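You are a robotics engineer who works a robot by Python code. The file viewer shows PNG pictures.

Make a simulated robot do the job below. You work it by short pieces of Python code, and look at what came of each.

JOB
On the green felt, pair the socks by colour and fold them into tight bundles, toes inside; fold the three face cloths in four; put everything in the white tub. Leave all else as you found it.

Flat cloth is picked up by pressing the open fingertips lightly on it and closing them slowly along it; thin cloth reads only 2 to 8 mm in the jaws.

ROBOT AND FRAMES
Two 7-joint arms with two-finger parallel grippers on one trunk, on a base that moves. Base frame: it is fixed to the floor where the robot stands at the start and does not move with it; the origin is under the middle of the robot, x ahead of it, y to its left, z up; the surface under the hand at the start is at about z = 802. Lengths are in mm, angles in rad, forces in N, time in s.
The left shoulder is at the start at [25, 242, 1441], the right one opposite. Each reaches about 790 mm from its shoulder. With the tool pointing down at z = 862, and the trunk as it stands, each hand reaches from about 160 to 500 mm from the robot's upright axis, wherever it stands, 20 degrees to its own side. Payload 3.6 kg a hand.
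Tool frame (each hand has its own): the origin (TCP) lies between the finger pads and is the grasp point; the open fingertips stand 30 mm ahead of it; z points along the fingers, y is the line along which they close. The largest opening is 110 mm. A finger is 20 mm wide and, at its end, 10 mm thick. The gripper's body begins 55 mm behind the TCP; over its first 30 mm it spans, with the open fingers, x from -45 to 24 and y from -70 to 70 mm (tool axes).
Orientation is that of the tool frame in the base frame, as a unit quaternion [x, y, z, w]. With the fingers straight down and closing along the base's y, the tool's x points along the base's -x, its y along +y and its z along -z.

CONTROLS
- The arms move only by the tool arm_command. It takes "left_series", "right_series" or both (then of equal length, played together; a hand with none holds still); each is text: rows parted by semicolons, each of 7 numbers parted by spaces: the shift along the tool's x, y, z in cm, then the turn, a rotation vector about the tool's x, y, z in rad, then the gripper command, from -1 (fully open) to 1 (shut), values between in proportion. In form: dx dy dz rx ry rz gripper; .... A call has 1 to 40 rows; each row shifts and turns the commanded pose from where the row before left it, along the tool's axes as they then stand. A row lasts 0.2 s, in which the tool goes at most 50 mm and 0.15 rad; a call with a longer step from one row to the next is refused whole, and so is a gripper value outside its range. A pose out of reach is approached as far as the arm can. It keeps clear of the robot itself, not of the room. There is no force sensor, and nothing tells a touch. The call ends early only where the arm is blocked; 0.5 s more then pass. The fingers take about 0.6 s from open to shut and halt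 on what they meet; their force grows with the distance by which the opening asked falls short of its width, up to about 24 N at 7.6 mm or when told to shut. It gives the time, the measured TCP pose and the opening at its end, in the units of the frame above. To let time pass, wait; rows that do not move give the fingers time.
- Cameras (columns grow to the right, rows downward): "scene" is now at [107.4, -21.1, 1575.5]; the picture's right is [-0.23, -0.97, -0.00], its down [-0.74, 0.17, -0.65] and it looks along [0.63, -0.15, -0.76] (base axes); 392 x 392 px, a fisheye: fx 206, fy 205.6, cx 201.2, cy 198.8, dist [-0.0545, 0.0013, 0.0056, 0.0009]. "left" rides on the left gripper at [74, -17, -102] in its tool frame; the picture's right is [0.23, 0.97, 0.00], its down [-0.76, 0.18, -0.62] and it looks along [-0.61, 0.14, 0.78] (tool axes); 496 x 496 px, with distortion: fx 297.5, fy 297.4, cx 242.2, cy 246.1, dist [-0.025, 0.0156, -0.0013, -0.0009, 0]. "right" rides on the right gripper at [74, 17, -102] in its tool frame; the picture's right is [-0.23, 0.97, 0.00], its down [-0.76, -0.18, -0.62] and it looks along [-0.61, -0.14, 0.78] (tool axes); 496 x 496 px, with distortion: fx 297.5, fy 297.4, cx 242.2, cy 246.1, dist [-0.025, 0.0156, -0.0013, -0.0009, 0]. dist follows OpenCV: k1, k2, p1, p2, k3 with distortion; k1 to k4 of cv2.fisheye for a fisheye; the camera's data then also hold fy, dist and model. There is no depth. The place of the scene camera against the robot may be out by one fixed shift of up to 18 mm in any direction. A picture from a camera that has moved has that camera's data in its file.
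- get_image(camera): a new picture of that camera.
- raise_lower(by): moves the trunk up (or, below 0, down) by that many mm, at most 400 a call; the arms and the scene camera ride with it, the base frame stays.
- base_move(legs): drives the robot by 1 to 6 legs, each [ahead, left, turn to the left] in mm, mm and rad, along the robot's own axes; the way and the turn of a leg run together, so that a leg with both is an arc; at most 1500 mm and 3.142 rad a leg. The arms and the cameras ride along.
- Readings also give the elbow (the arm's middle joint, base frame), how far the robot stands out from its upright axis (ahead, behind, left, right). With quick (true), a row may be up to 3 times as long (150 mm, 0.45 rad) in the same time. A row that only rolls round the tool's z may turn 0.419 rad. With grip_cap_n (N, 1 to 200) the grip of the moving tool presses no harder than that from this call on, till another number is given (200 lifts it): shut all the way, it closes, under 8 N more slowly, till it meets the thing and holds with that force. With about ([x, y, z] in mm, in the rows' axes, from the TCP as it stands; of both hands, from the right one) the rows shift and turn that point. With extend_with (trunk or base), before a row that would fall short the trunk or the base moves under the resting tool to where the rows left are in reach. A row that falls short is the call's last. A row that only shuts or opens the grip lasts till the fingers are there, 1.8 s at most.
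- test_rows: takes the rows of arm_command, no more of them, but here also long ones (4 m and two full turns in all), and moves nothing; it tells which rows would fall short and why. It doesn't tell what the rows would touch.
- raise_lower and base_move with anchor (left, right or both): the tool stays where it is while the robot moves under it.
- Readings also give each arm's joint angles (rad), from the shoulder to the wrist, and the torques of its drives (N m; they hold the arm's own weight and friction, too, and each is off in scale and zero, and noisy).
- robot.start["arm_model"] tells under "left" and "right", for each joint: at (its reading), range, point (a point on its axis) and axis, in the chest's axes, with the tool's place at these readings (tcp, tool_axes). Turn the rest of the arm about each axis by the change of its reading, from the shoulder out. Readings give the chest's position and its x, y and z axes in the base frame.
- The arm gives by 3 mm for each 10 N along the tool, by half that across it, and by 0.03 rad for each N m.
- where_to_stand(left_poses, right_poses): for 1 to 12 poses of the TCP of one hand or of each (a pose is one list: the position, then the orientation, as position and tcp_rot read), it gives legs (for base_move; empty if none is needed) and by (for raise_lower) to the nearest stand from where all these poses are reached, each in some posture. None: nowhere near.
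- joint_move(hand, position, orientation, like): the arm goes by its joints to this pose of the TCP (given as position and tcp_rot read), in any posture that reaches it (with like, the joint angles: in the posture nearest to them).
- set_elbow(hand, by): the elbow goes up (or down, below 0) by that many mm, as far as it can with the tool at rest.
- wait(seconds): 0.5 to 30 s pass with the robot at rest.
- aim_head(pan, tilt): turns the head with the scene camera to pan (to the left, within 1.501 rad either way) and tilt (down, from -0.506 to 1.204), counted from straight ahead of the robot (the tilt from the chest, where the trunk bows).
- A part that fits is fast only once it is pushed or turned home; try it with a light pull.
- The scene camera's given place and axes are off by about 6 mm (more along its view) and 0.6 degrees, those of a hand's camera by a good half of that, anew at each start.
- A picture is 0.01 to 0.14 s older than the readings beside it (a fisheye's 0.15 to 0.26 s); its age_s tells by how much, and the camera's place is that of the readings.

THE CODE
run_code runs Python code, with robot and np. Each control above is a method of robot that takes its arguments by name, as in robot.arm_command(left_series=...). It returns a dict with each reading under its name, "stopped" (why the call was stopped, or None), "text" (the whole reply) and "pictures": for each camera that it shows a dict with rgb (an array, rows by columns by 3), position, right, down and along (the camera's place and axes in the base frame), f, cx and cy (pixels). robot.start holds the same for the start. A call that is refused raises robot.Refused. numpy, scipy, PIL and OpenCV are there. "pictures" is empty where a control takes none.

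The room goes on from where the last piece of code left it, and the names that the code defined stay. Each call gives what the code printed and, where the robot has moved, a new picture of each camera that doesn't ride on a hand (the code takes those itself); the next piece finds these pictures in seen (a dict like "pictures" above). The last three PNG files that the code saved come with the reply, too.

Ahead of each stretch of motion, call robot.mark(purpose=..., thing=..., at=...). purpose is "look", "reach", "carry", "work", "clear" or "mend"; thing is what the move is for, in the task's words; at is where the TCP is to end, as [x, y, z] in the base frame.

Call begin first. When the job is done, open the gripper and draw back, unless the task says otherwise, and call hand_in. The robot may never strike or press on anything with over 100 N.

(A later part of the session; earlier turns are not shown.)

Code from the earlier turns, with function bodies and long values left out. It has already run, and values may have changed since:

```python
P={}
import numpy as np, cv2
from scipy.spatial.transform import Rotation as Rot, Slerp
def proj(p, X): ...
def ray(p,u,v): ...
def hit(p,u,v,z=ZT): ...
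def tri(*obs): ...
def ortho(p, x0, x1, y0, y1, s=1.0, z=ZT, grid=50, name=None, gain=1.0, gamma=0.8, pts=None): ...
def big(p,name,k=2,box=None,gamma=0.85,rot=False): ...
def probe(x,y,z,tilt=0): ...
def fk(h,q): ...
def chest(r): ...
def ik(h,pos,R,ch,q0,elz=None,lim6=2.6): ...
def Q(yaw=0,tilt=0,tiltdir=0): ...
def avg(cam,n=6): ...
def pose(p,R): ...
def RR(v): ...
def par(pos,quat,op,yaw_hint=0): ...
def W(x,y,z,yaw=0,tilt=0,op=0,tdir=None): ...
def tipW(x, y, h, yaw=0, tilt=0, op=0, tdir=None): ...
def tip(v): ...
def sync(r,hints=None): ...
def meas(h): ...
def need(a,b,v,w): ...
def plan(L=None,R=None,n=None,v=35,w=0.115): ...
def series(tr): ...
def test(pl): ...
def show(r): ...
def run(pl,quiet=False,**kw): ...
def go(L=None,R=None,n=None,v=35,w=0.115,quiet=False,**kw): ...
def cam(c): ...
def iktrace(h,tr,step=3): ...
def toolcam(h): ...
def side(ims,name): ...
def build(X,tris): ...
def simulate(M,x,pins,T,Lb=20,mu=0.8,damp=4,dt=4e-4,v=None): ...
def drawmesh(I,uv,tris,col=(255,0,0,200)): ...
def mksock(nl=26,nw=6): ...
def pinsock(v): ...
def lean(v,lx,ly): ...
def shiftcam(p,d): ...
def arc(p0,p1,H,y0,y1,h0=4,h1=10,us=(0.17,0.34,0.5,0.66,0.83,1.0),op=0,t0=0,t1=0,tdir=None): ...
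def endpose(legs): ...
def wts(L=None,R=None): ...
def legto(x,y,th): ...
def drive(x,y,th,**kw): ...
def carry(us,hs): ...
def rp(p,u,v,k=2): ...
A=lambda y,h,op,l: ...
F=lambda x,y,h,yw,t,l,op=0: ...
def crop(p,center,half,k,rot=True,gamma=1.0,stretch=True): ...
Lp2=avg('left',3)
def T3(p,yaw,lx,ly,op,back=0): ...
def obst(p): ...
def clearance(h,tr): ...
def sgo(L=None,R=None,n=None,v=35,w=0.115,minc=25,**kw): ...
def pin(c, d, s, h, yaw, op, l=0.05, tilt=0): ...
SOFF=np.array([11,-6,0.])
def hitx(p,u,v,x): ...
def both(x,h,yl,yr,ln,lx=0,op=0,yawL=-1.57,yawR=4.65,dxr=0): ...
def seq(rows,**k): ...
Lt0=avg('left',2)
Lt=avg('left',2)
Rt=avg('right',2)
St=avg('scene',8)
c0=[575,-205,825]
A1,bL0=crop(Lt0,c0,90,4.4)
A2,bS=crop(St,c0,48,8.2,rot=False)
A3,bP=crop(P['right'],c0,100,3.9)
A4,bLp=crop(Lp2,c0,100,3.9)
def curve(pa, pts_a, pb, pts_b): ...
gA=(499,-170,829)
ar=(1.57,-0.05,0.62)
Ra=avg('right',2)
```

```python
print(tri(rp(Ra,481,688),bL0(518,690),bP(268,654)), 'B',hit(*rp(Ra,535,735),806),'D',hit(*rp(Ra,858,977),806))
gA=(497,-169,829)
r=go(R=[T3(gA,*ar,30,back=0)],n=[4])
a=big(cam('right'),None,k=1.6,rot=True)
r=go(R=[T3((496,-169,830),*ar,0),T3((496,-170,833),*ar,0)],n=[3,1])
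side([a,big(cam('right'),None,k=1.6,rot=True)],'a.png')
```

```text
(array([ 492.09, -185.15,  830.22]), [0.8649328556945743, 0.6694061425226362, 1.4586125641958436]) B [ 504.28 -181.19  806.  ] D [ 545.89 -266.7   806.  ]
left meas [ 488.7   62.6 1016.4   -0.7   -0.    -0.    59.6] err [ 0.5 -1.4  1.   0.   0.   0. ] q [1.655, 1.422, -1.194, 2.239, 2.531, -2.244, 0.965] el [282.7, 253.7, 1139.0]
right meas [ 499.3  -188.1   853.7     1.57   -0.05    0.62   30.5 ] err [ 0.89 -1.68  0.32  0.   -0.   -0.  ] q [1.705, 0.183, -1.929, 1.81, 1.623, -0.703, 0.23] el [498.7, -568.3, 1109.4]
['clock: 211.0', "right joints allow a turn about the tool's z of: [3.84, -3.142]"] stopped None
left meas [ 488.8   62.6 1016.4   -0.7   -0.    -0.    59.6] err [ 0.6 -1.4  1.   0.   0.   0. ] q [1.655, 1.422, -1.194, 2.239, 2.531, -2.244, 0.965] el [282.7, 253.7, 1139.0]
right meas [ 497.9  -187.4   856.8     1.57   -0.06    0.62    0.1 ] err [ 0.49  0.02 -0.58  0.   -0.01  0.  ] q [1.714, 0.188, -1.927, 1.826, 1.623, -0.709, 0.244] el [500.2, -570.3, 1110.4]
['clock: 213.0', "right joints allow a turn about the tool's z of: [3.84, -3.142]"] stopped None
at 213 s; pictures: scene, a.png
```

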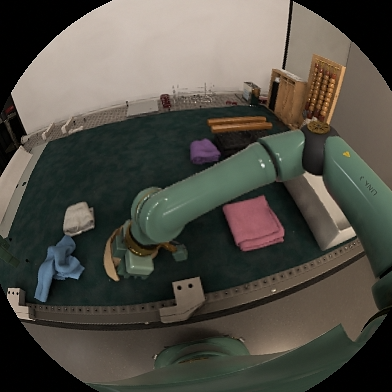

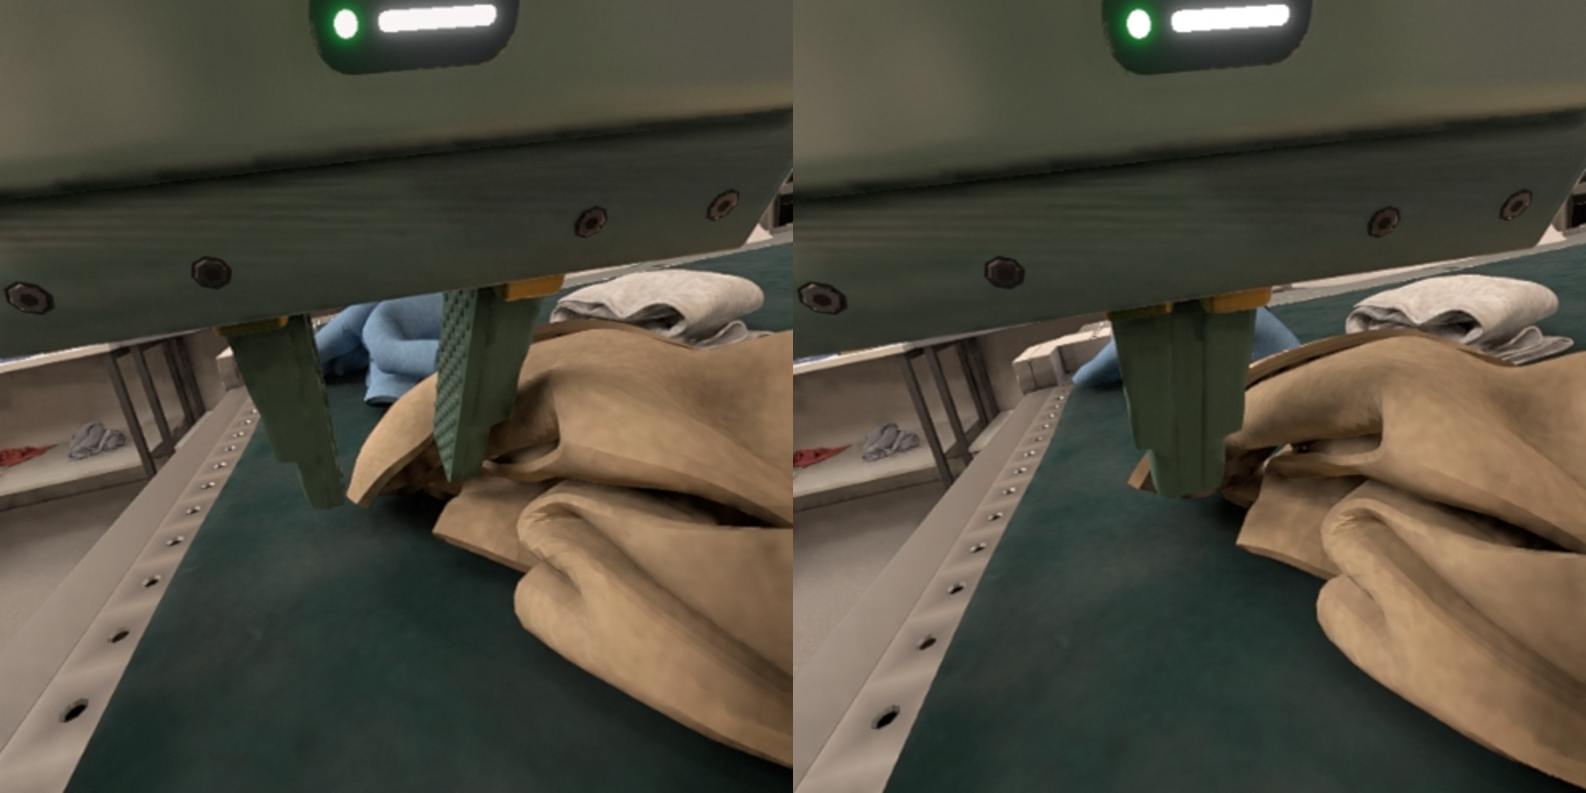

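```python
Rm=avg('right',2)
robot.mark(purpose="mend",thing="tan cloth's corner",at=list(T3((492,-170,835),*ar,36,back=55)[:3]))
r=sgo(R=[T3((492,-170,835),*ar,36,back=55)],n=[3])
Ra=avg('right',2); La=avg('left',2); Sa=avg('scene',6)
c0=[510,-160,825]
A1,bR=crop(Ra,c0,100,3.9); A2,bL=crop(La,c0,60,6.5); side([A1,A2],'a.png'); big(Sa,'b.png',k=6,box=(80,180,200,300))
```

```text
3 rows: every row is in reach
right arm clearance (107, 0, array([ 506., -298., 1012.]))
left meas [ 488.7   62.6 1016.4   -0.7   -0.    -0.    59.6] err [ 0.5 -1.4  1.   0.   0.   0. ] q [1.653, 1.422, -1.194, 2.239, 2.531, -2.244, 0.965] el [282.7, 253.7, 1139.0]
right meas [ 497.6  -219.7   905.      1.57   -0.05    0.62   36.  ] err [ 1.62 -0.33  0.92  0.   -0.    0.  ] q [1.819, 0.307, -1.887, 1.958, 1.724, -0.757, 0.237] el [495.0, -606.7, 1142.3]
['clock: 214.1', "right joints allow a turn about the tool's z of: [3.84, -3.316]"] stopped None
at 214 s; pictures: scene, a.png, b.png
```

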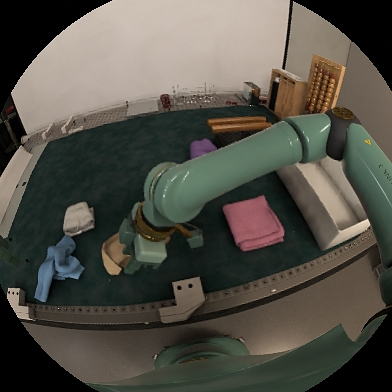

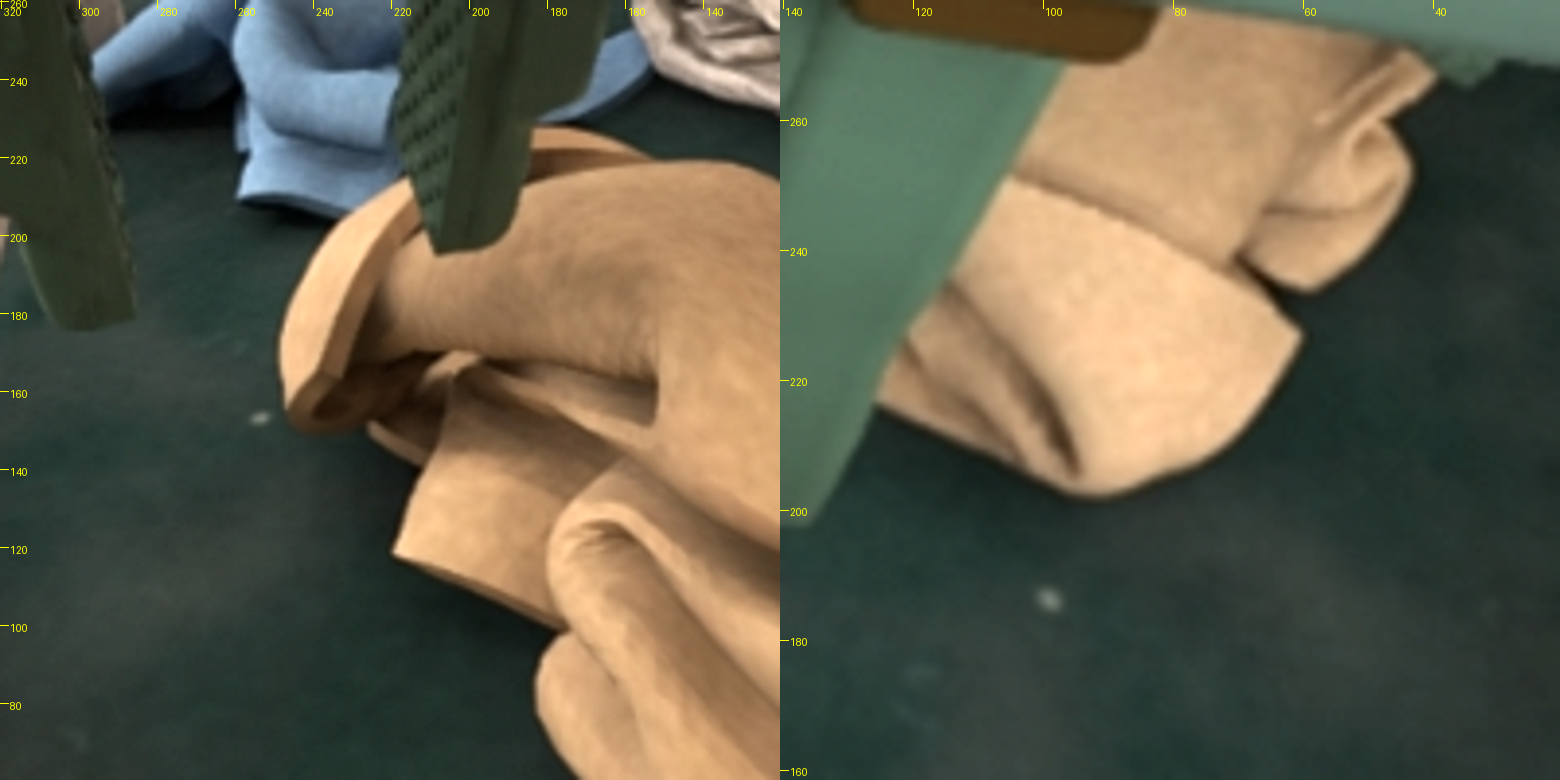

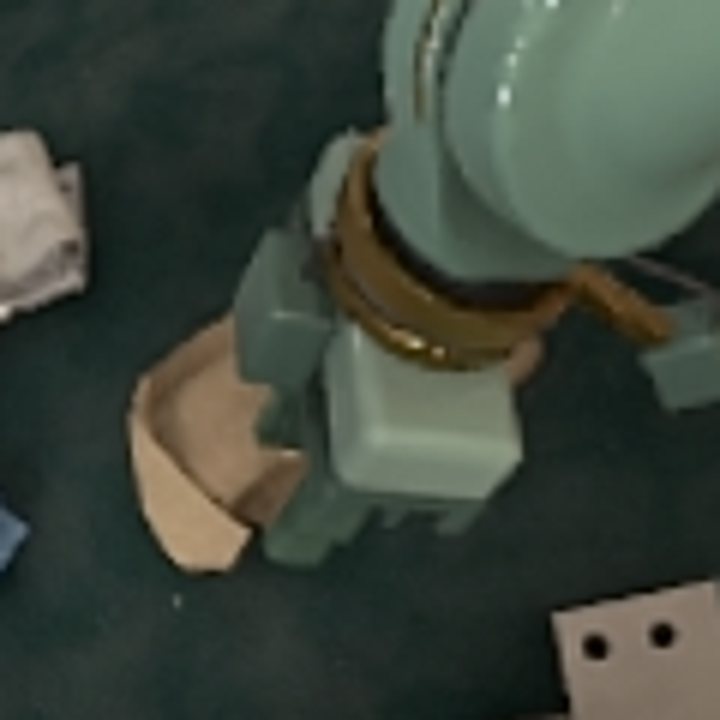

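```python
print('A',tri(bR(333,376),bL(1303-780,338)), tri(bR(333,376),(shiftcam(Sa,SOFF),80+250/6-.5,180+530/6-.5)))
print('edge1'); curve(bL,[(495,305),(455,265),(390,228),(310,197),(240,177)],bR,[(333,376),(350,325),(378,265),(410,225),(450,195),(540,145),(600,142)])
print('edge2'); curve(bL,[(495,385),(455,435),(410,467),(330,493)],bR,[(333,376),(315,395),(298,420),(310,433),(360,425)])
print('body end'); curve(bL,[(462,258),(480,210),(520,150)],bR,[(360,360),(440,350),(560,357),(655,385)])
big(Rm,'a.png',k=2,rot=True)
```

```text
A (array([ 500.29, -175.53,  840.1 ]), [0.7775437116309819, 0.7775437116309382]) (array([ 500.35, -177.46,  841.82]), [1.1583418752054424, 1.158341875205586])
edge1
(495, 305) [ 506.24 -169.66  847.37] 0.0
(455, 265) [ 513.59 -164.41  853.13] 0.1
(390, 228) [ 523.74 -157.68  856.02] 0.1
(310, 197) [ 535.38 -150.27  856.1 ] 0.4
(240, 177) [ 544.4  -143.23  855.06] 0.0
edge2
(495, 385) [ 497.77 -169.1   834.12] 0.0
(455, 435) [ 496.18 -164.69  822.95] 0.1
(410, 467) [ 495.5  -153.81  821.27] 0.1
(330, 493) [ 500.82 -146.16  809.73] 0.0
body end
(462, 258) [ 518.64 -178.8   841.  ] 0.1
(480, 210) [ 523.84 -187.15  844.05] 0.1
(520, 150) [ 528.74 -199.31  849.27] 0.2
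at 214 s; pictures: a.png
```

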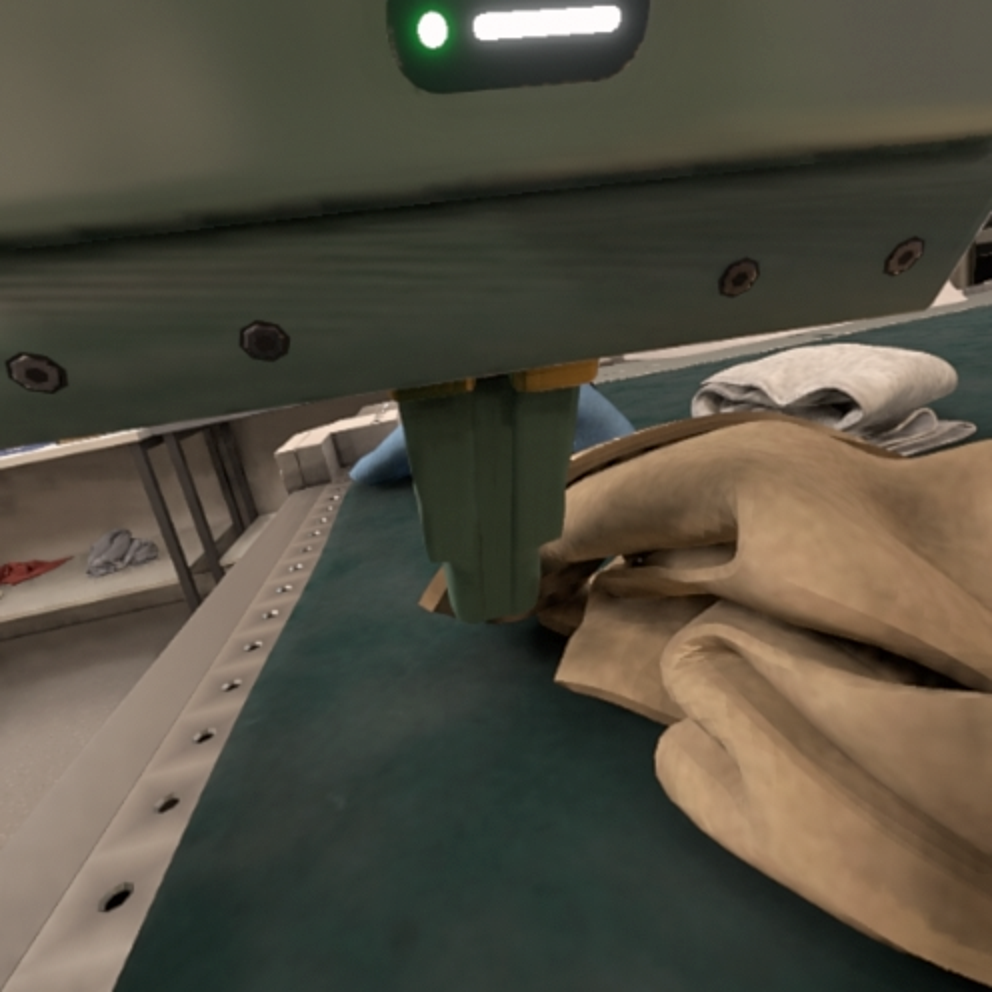

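```python
def TZ(p,z,y,op,back=0,hint=0):
    z=np.array(z,float); z/=np.linalg.norm(z); y=np.array(y,float); y-=z*(y@z); y/=np.linalg.norm(y)
    R=Rot.from_matrix(np.stack([np.cross(y,z),y,z],1))
    return par(np.array(p,float)-(30+back)*z,R.as_quat(),op,hint)
gA=(500,-162,828); zA=(-0.1,0.65,-0.75); yA=(-0.88,0.3,0.36)
print(TZ(gA,zA,yA,22,hint=1.5))
robot.mark(purpose="reach",thing="tan cloth's corner",at=list(TZ(gA,zA,yA,22,hint=1.5)[:3]))
r=sgo(R=[TZ(gA,zA,yA,23,back=40,hint=1.5),TZ(gA,zA,yA,23,back=16,hint=1.5)],n=[3,3])
Ra=avg('right',2); La=avg('left',2)
A1,bR2=crop(Ra,gA,100,3.9); A2,bL2=crop(La,gA,60,6.5); side([A1,A2],'a.png')
```

```text
[ 503.01 -181.55  850.56    1.13   -0.11    0.71   22.  ]
9 rows: every row is in reach
right arm clearance (100, 9, array([ 524., -316., 1005.]))
left meas [ 488.7   62.8 1016.5   -0.7    0.     0.    59.6] err [ 0.5 -1.2  1.1  0.   0.   0. ] q [1.651, 1.422, -1.196, 2.239, 2.524, -2.241, 0.962] el [282.9, 255.7, 1142.8]
right meas [ 504.5  -193.5   862.1     1.13   -0.11    0.71   23.3 ] err [-0.11 -1.52 -0.49  0.   -0.    0.  ] q [1.688, 0.244, -1.918, 1.801, 1.766, -0.609, 0.463] el [493.1, -588.0, 1104.6]
['clock: 216.4', "right joints allow a turn about the tool's z of: [3.491, -3.491]"] stopped None
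at 216 s; pictures: scene, a.png
```

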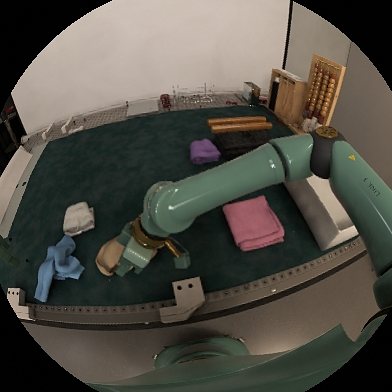

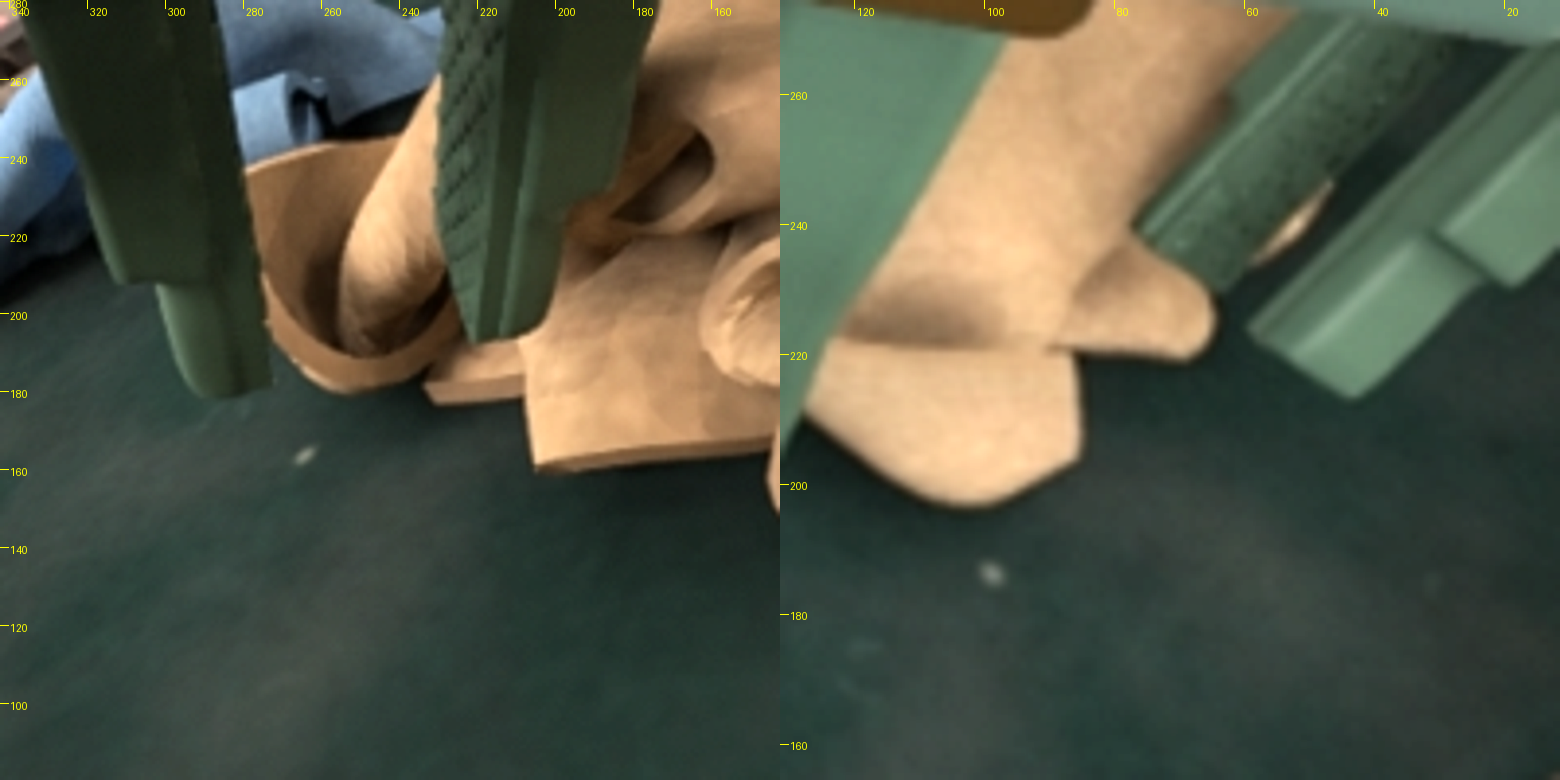

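```python
Sa=avg('scene',8)
side([big(Ra,None,k=1.6,rot=True),big(Sa,None,k=7,box=(85,200,198,313))],'a.png')
big(La,'b.png',k=5,box=(0,170,200,300),rot=True)
```

```text
at 216 s; pictures: a.png, b.png
```

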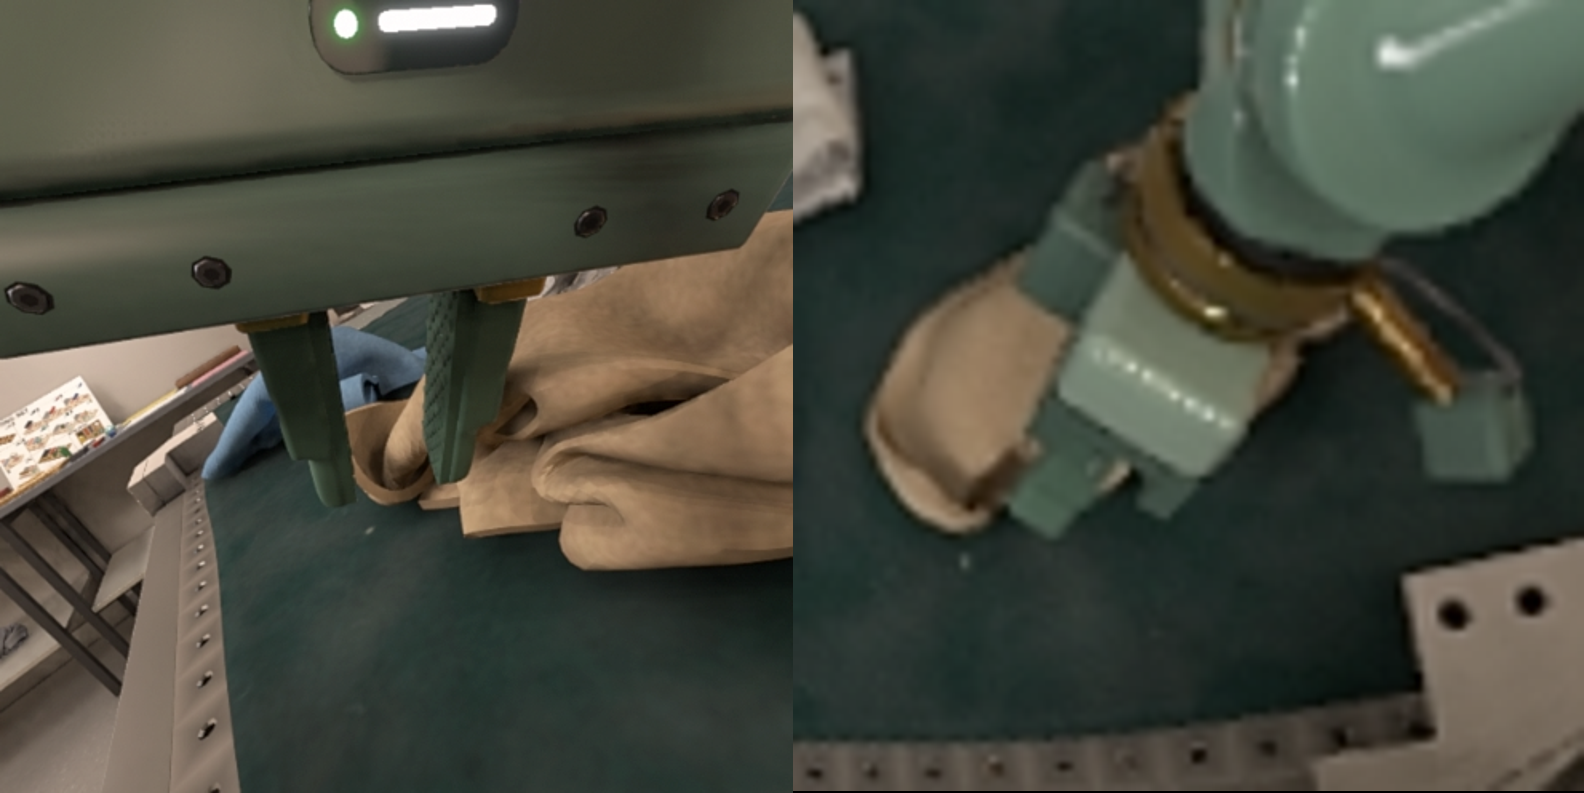

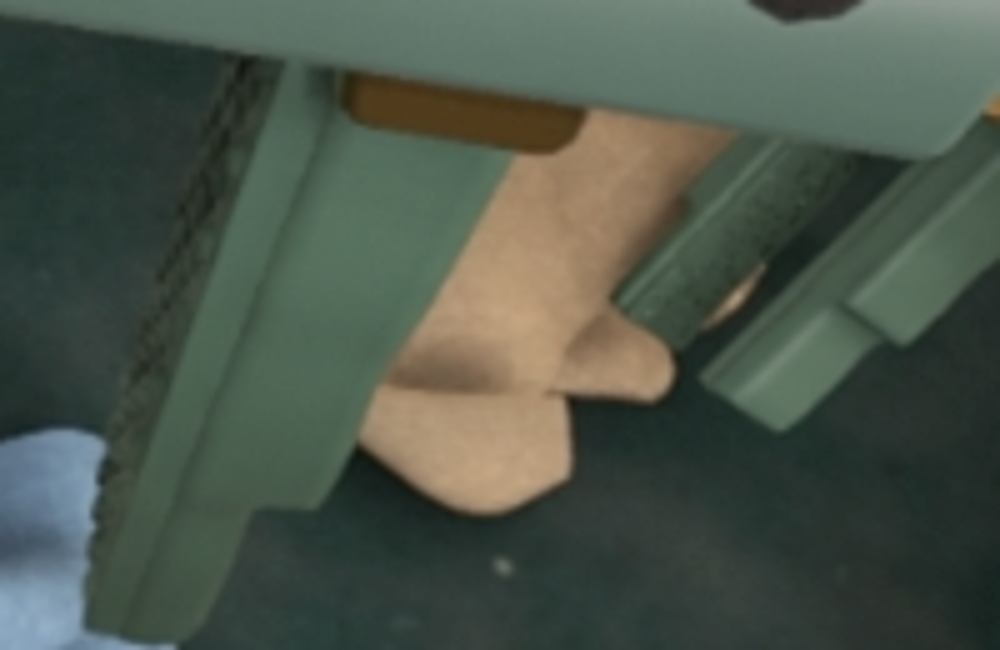

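```python
La0=La; Ra0=Ra
robot.mark(purpose="reach",thing="tan cloth's corner",at=[490,-110,930])
r=sgo(L=[tipW(480,10,175,-0.3,0,50),tipW(480,-85,125,0.5,0,36)],R=[TZ(gA,zA,yA,30,back=95,hint=1.5),tipW(560,-350,150,1.3,0.1,44)])
Ra=avg('right',2); La=avg('left',2); Sa=avg('scene',6)
side([big(La,None,k=1.6,rot=True),big(Ra,None,k=1.6,rot=True)],'b.png')
c0=[520,-140,825]
A1,bR=crop(Ra,c0,60,6.5); A2,bL=crop(La,c0,90,4.3); side([A1,A2],'a.png')
A3,bS=crop(shiftcam(Sa,SOFF),[560,-190,825],48,12,rot=False); A3.save('c.png')
```

```text
12 rows: every row is in reach
left arm clearance (227, 12, array([ 402.,  193., 1132.]))
right arm clearance (100, 0, array([ 524., -316., 1005.]))
left meas [480.7  -85.3  957.6    0.5    0.01   0.    35.8 ] err [ 0.7  -0.3   0.6  -0.    0.01  0.  ] q [1.738, 0.988, -1.489, 2.372, 2.251, -1.99, 2.564] el [406.4, 194.6, 1134.4]
right meas [ 558.5  -353.8   984.3     1.3     0.03    0.1    44.2 ] err [-0.7  -0.91  1.45  0.    0.    0.  ] q [2.218, 0.4, -1.977, 1.897, 2.29, -1.353, 0.41] el [462.7, -635.7, 1255.9]
['clock: 219.6', "left joints allow a turn about the tool's z of: [6.109, -0.524]", "right joints allow a turn about the tool's z of: [3.316, -4.189]"] stopped None
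at 220 s; pictures: scene, b.png, a.png, c.png
```

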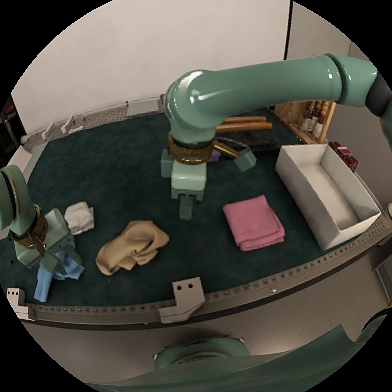

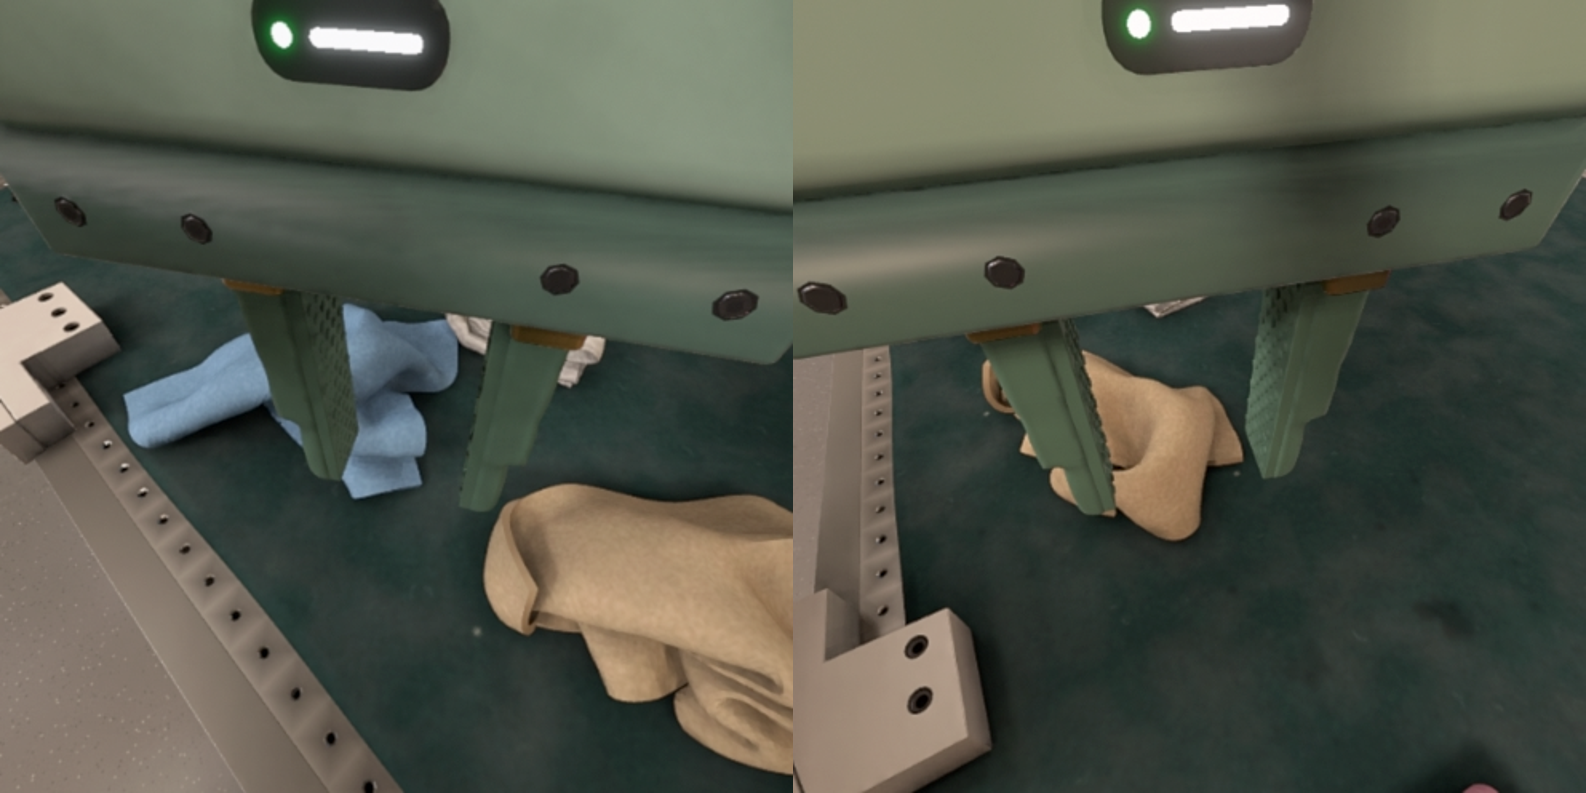

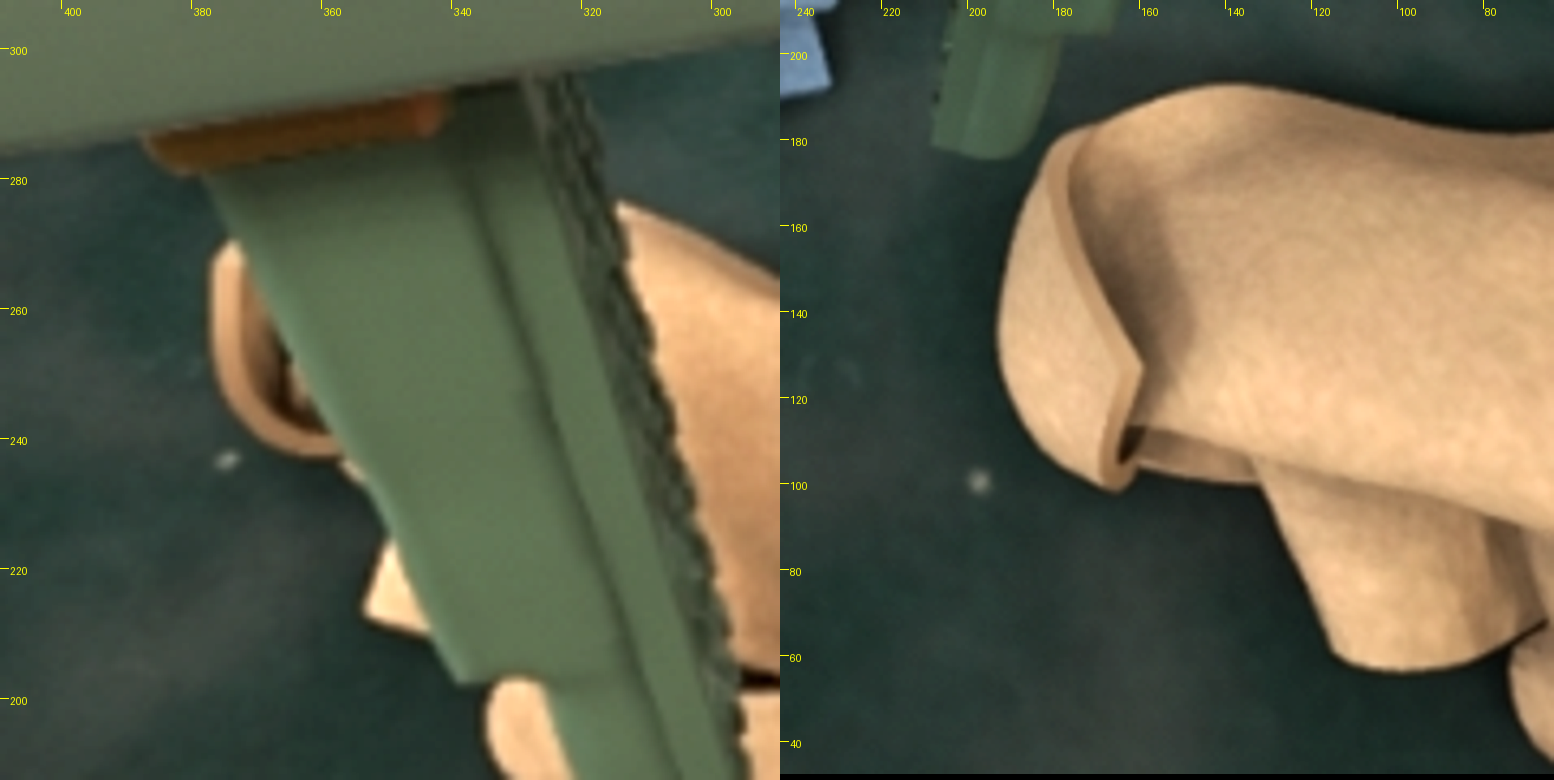

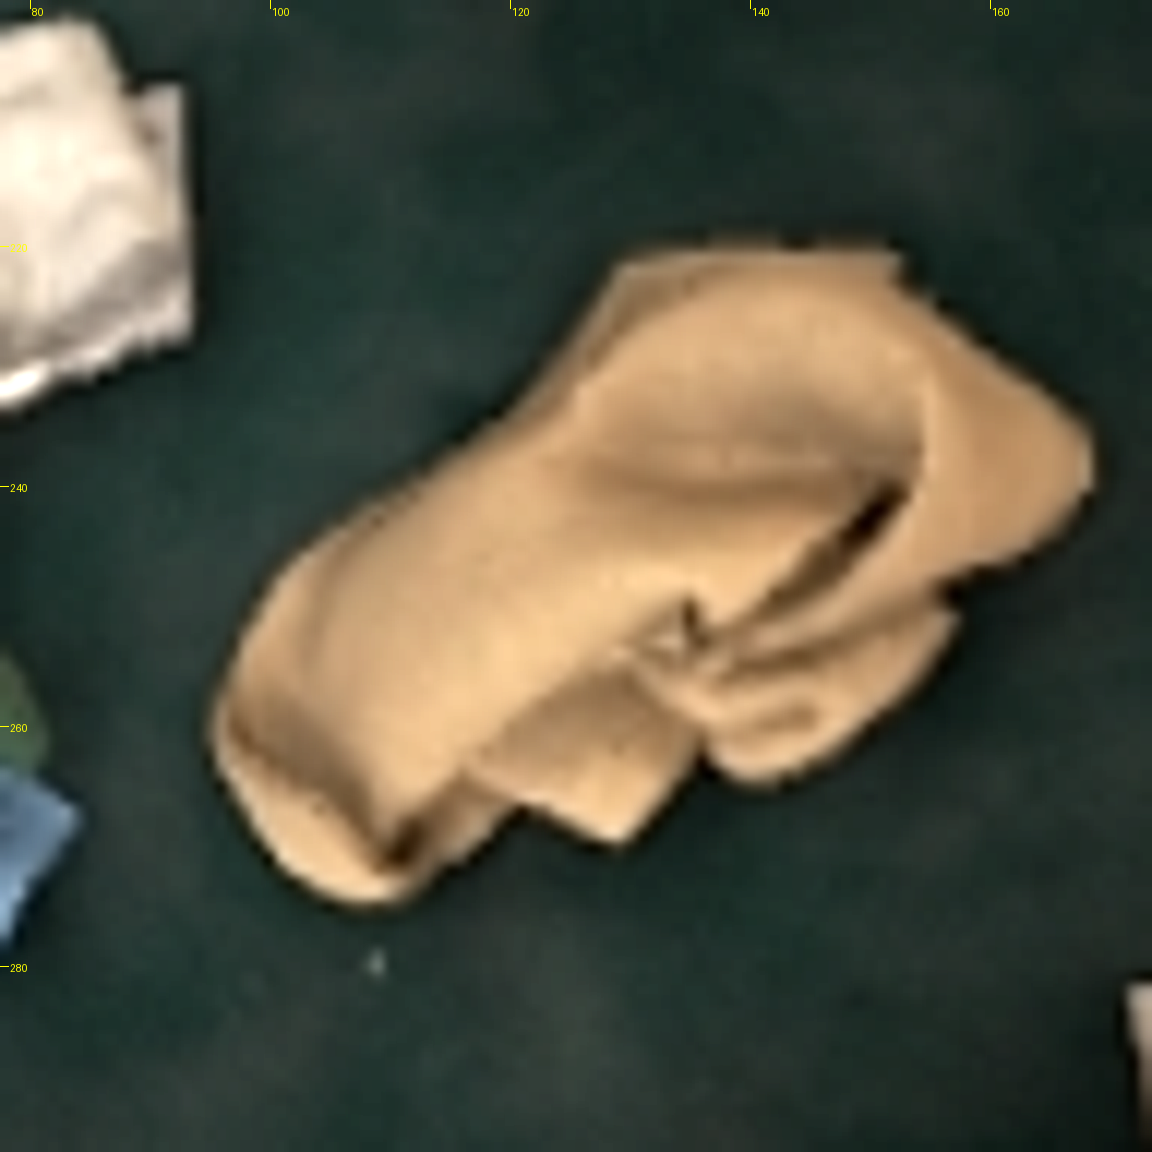

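```python
print('A',tri(bL(356,367),(La0,86.5,220.5)),tri(bL(356,367),bS(345,815)))
bL00=lambda x,y:(La0,200-x/5-.5,300-y/5-.5)
print('edge1'); curve(bL,[(335,325),(305,265),(283,200),(280,150)],bL00,[(565,395),(500,393),(440,392),(385,388),(330,388),(250,385)])
print('edge2'); curve(bL,[(345,400),(330,450),(333,485)],bL00,[(565,395),(572,440),(572,475),(540,495),(480,513)])
print('C',hit(*rp(Ra,1243-793,461,1.6),806))
side([ortho(La,460,620,-240,-60,s=4,z=830,grid=20),ortho(Ra,520,700,-330,-150,s=4,z=806,grid=20)],'a.png')
```

```text
A (array([ 507.27, -134.76,  849.53]), [1.571609485326873, 1.5716094853270748]) (array([ 514.21, -134.59,  832.43]), [1.5947243659806694, 1.5947243659804904])
edge1
(335, 325) [ 516.28 -128.43  840.09] 0.1
(305, 265) [ 522.44 -118.69  838.6 ] 0.0
(283, 200) [ 532.13 -108.41  834.17] 0.0
(280, 150) [ 546.87 -100.29  820.92] 0.1
edge2
(345, 400) [ 505.16 -136.35  845.32] 0.1
(330, 450) [ 500.46 -138.79  835.36] 0.1
(333, 485) [ 499.12 -142.29  826.61] 0.1
C [ 640.09 -263.37  806.  ]
at 220 s; pictures: a.png
```

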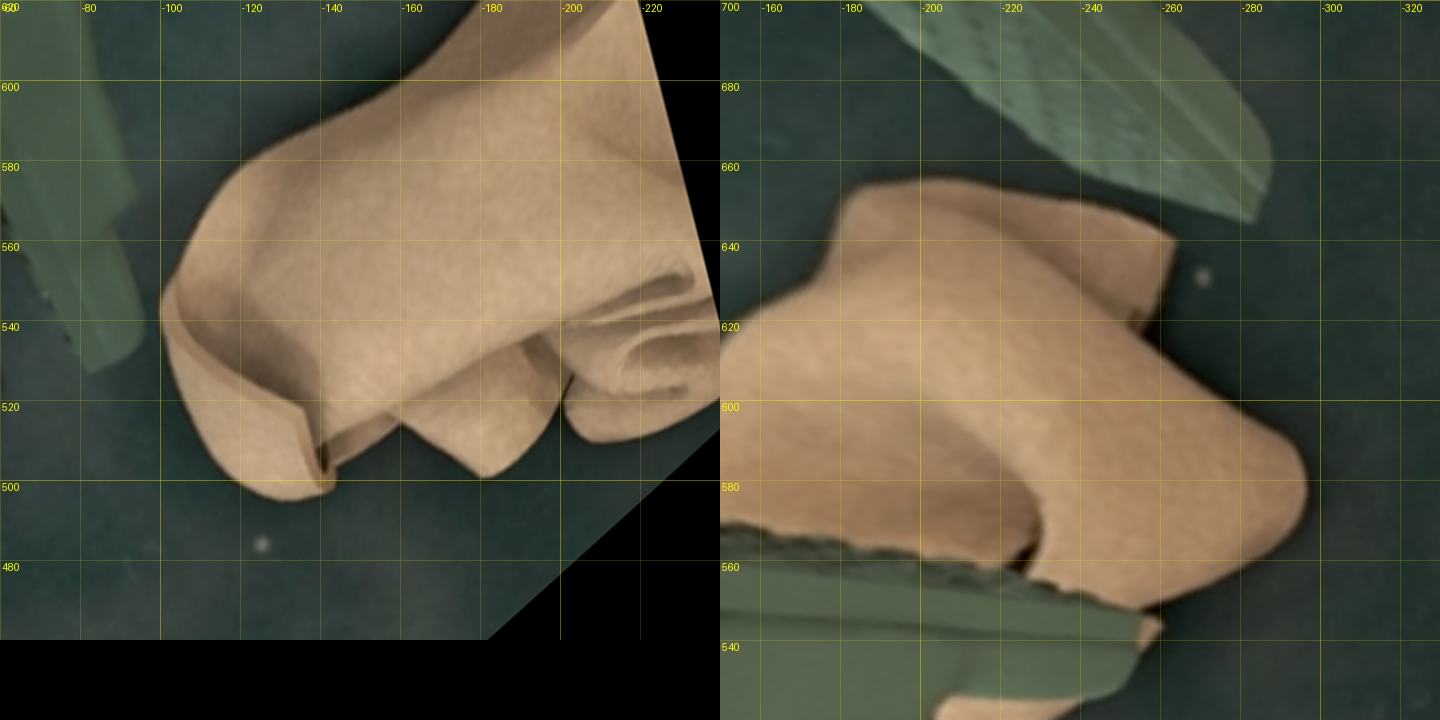

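```python
bL1=bL
r=sgo(L=[T3((508,-130,866),0.72,0,0,30)],n=[5])
La=avg('left',2); A2,bL=crop(La,[510,-134,840],90,8); A2.save('a.png')
```

```text
5 rows: every row is in reach
left arm clearance (181, 5, array([ 508., -130., 1086.]))
left meas [ 508.2  -130.9   897.      0.72    0.      0.     29.7 ] err [ 0.2 -0.9  1.  -0.   0.   0. ] q [1.611, 0.799, -1.573, 2.218, 2.011, -1.881, 2.765] el [442.0, 148.9, 1095.7]
right meas [ 558.8  -353.6   984.1     1.3     0.03    0.1    44.2 ] err [-0.4  -0.71  1.25  0.    0.    0.  ] q [2.218, 0.4, -1.977, 1.895, 2.29, -1.353, 0.41] el [459.1, -637.0, 1255.6]
['clock: 221.1', "left joints allow a turn about the tool's z of: [6.283, -0.349]"] stopped None
at 221 s; pictures: scene, a.png
```

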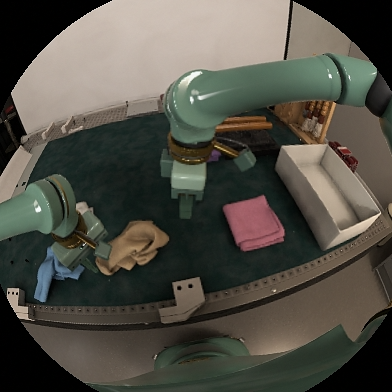

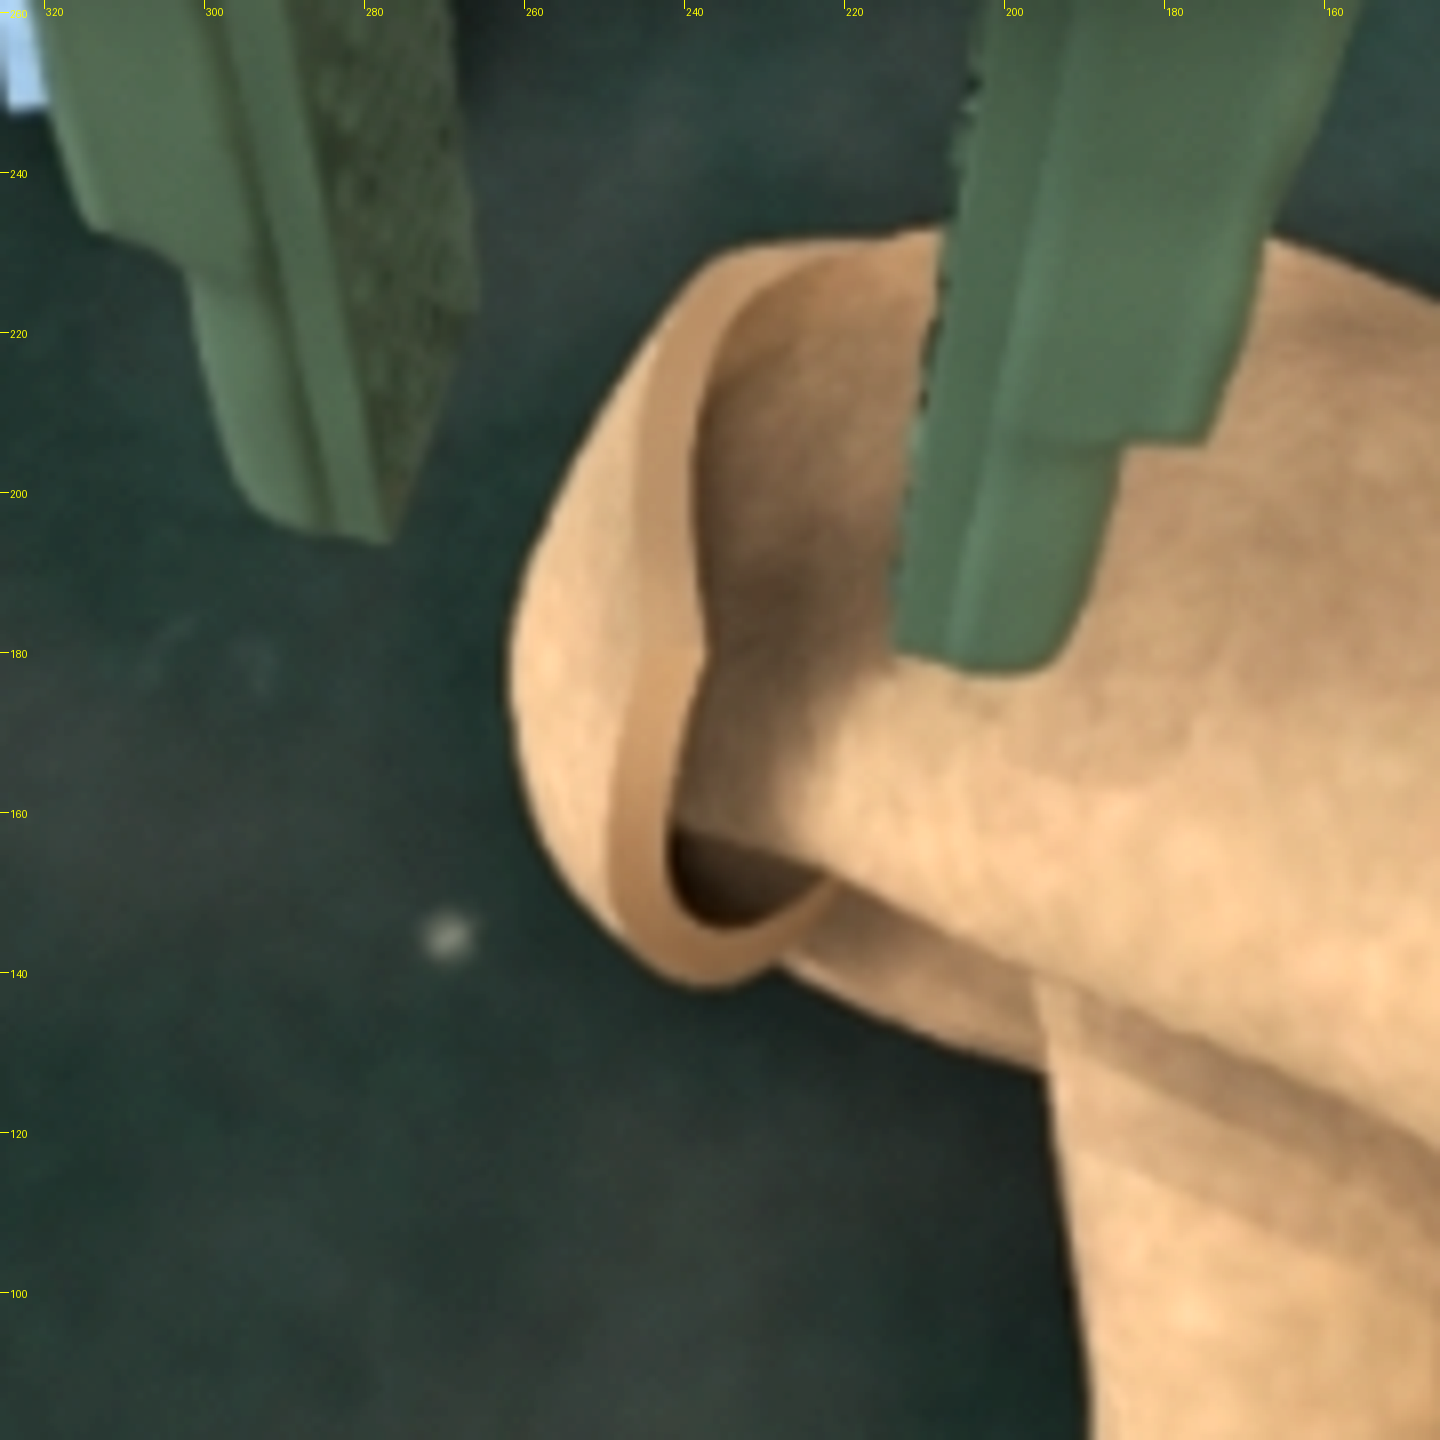

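```python
print('A',tri(bL(675,657),bL1(355,367)),tri(bL(675,657),bL1(355,367),bS(345,815)), 'speck',hit(*bL(447,937)),hit(*bL1(199,482)))
print('body edge',tri(bL(1033,975),bL1(473,457)))
```

```text
A (array([ 506.02, -134.89,  855.84]), [0.2558155635728925, 0.2558155635728481]) (array([ 509.56, -134.5 ,  843.13]), [4.268284295630204, 1.7684957996425765, 4.432198650250872]) speck [ 491.34 -123.04  802.  ] [ 491.08 -124.13  802.  ]
body edge (array([ 521.33, -157.9 ,  822.08]), [0.7342176628208218, 0.7342176628205804])
at 221 s; pictures: none, as the robot has not moved
```

```python
r=go(L=[T3((506,-132,832),0.72,0,0,28)],n=[3])
a=big(cam('left'),None,k=1.6,rot=True)
r=go(L=[T3((504,-130,833),0.72,0,0,0),T3((504,-130,836),0.72,0,0,0)],n=[2,1])
side([a,big(cam('left'),None,k=1.6,rot=True)],'a.png')
```

```text
left meas [ 505.3  -134.    862.2     0.72    0.      0.01   27.7 ] err [-0.7  -2.    0.2  -0.    0.    0.01] q [1.524, 0.784, -1.595, 2.194, 1.892, -1.836, 2.742] el [441.0, 147.8, 1078.8]
right meas [ 559.   -353.7   984.1     1.3     0.03    0.1    44.2 ] err [-0.2  -0.81  1.25  0.    0.    0.  ] q [2.218, 0.4, -1.977, 1.895, 2.29, -1.353, 0.41] el [459.1, -637.0, 1255.6]
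['clock: 222.1', "left joints allow a turn about the tool's z of: [6.109, -0.349]"] stopped None
left meas [ 504.9  -131.7   867.7     0.72    0.      0.01    2.8 ] err [ 0.9  -1.7   1.7  -0.    0.    0.01] q [1.536, 0.794, -1.595, 2.21, 1.906, -1.84, 2.747] el [441.7, 151.7, 1080.3]
right meas [ 558.9  -353.6   984.1     1.3     0.03    0.1    44.2 ] err [-0.3  -0.71  1.25  0.    0.    0.  ] q [2.218, 0.4, -1.977, 1.895, 2.29, -1.353, 0.41] el [459.1, -637.0, 1255.6]
['clock: 223.0', "left joints allow a turn about the tool's z of: [6.109, -0.349]"] stopped None
at 223 s; pictures: scene, a.png
```

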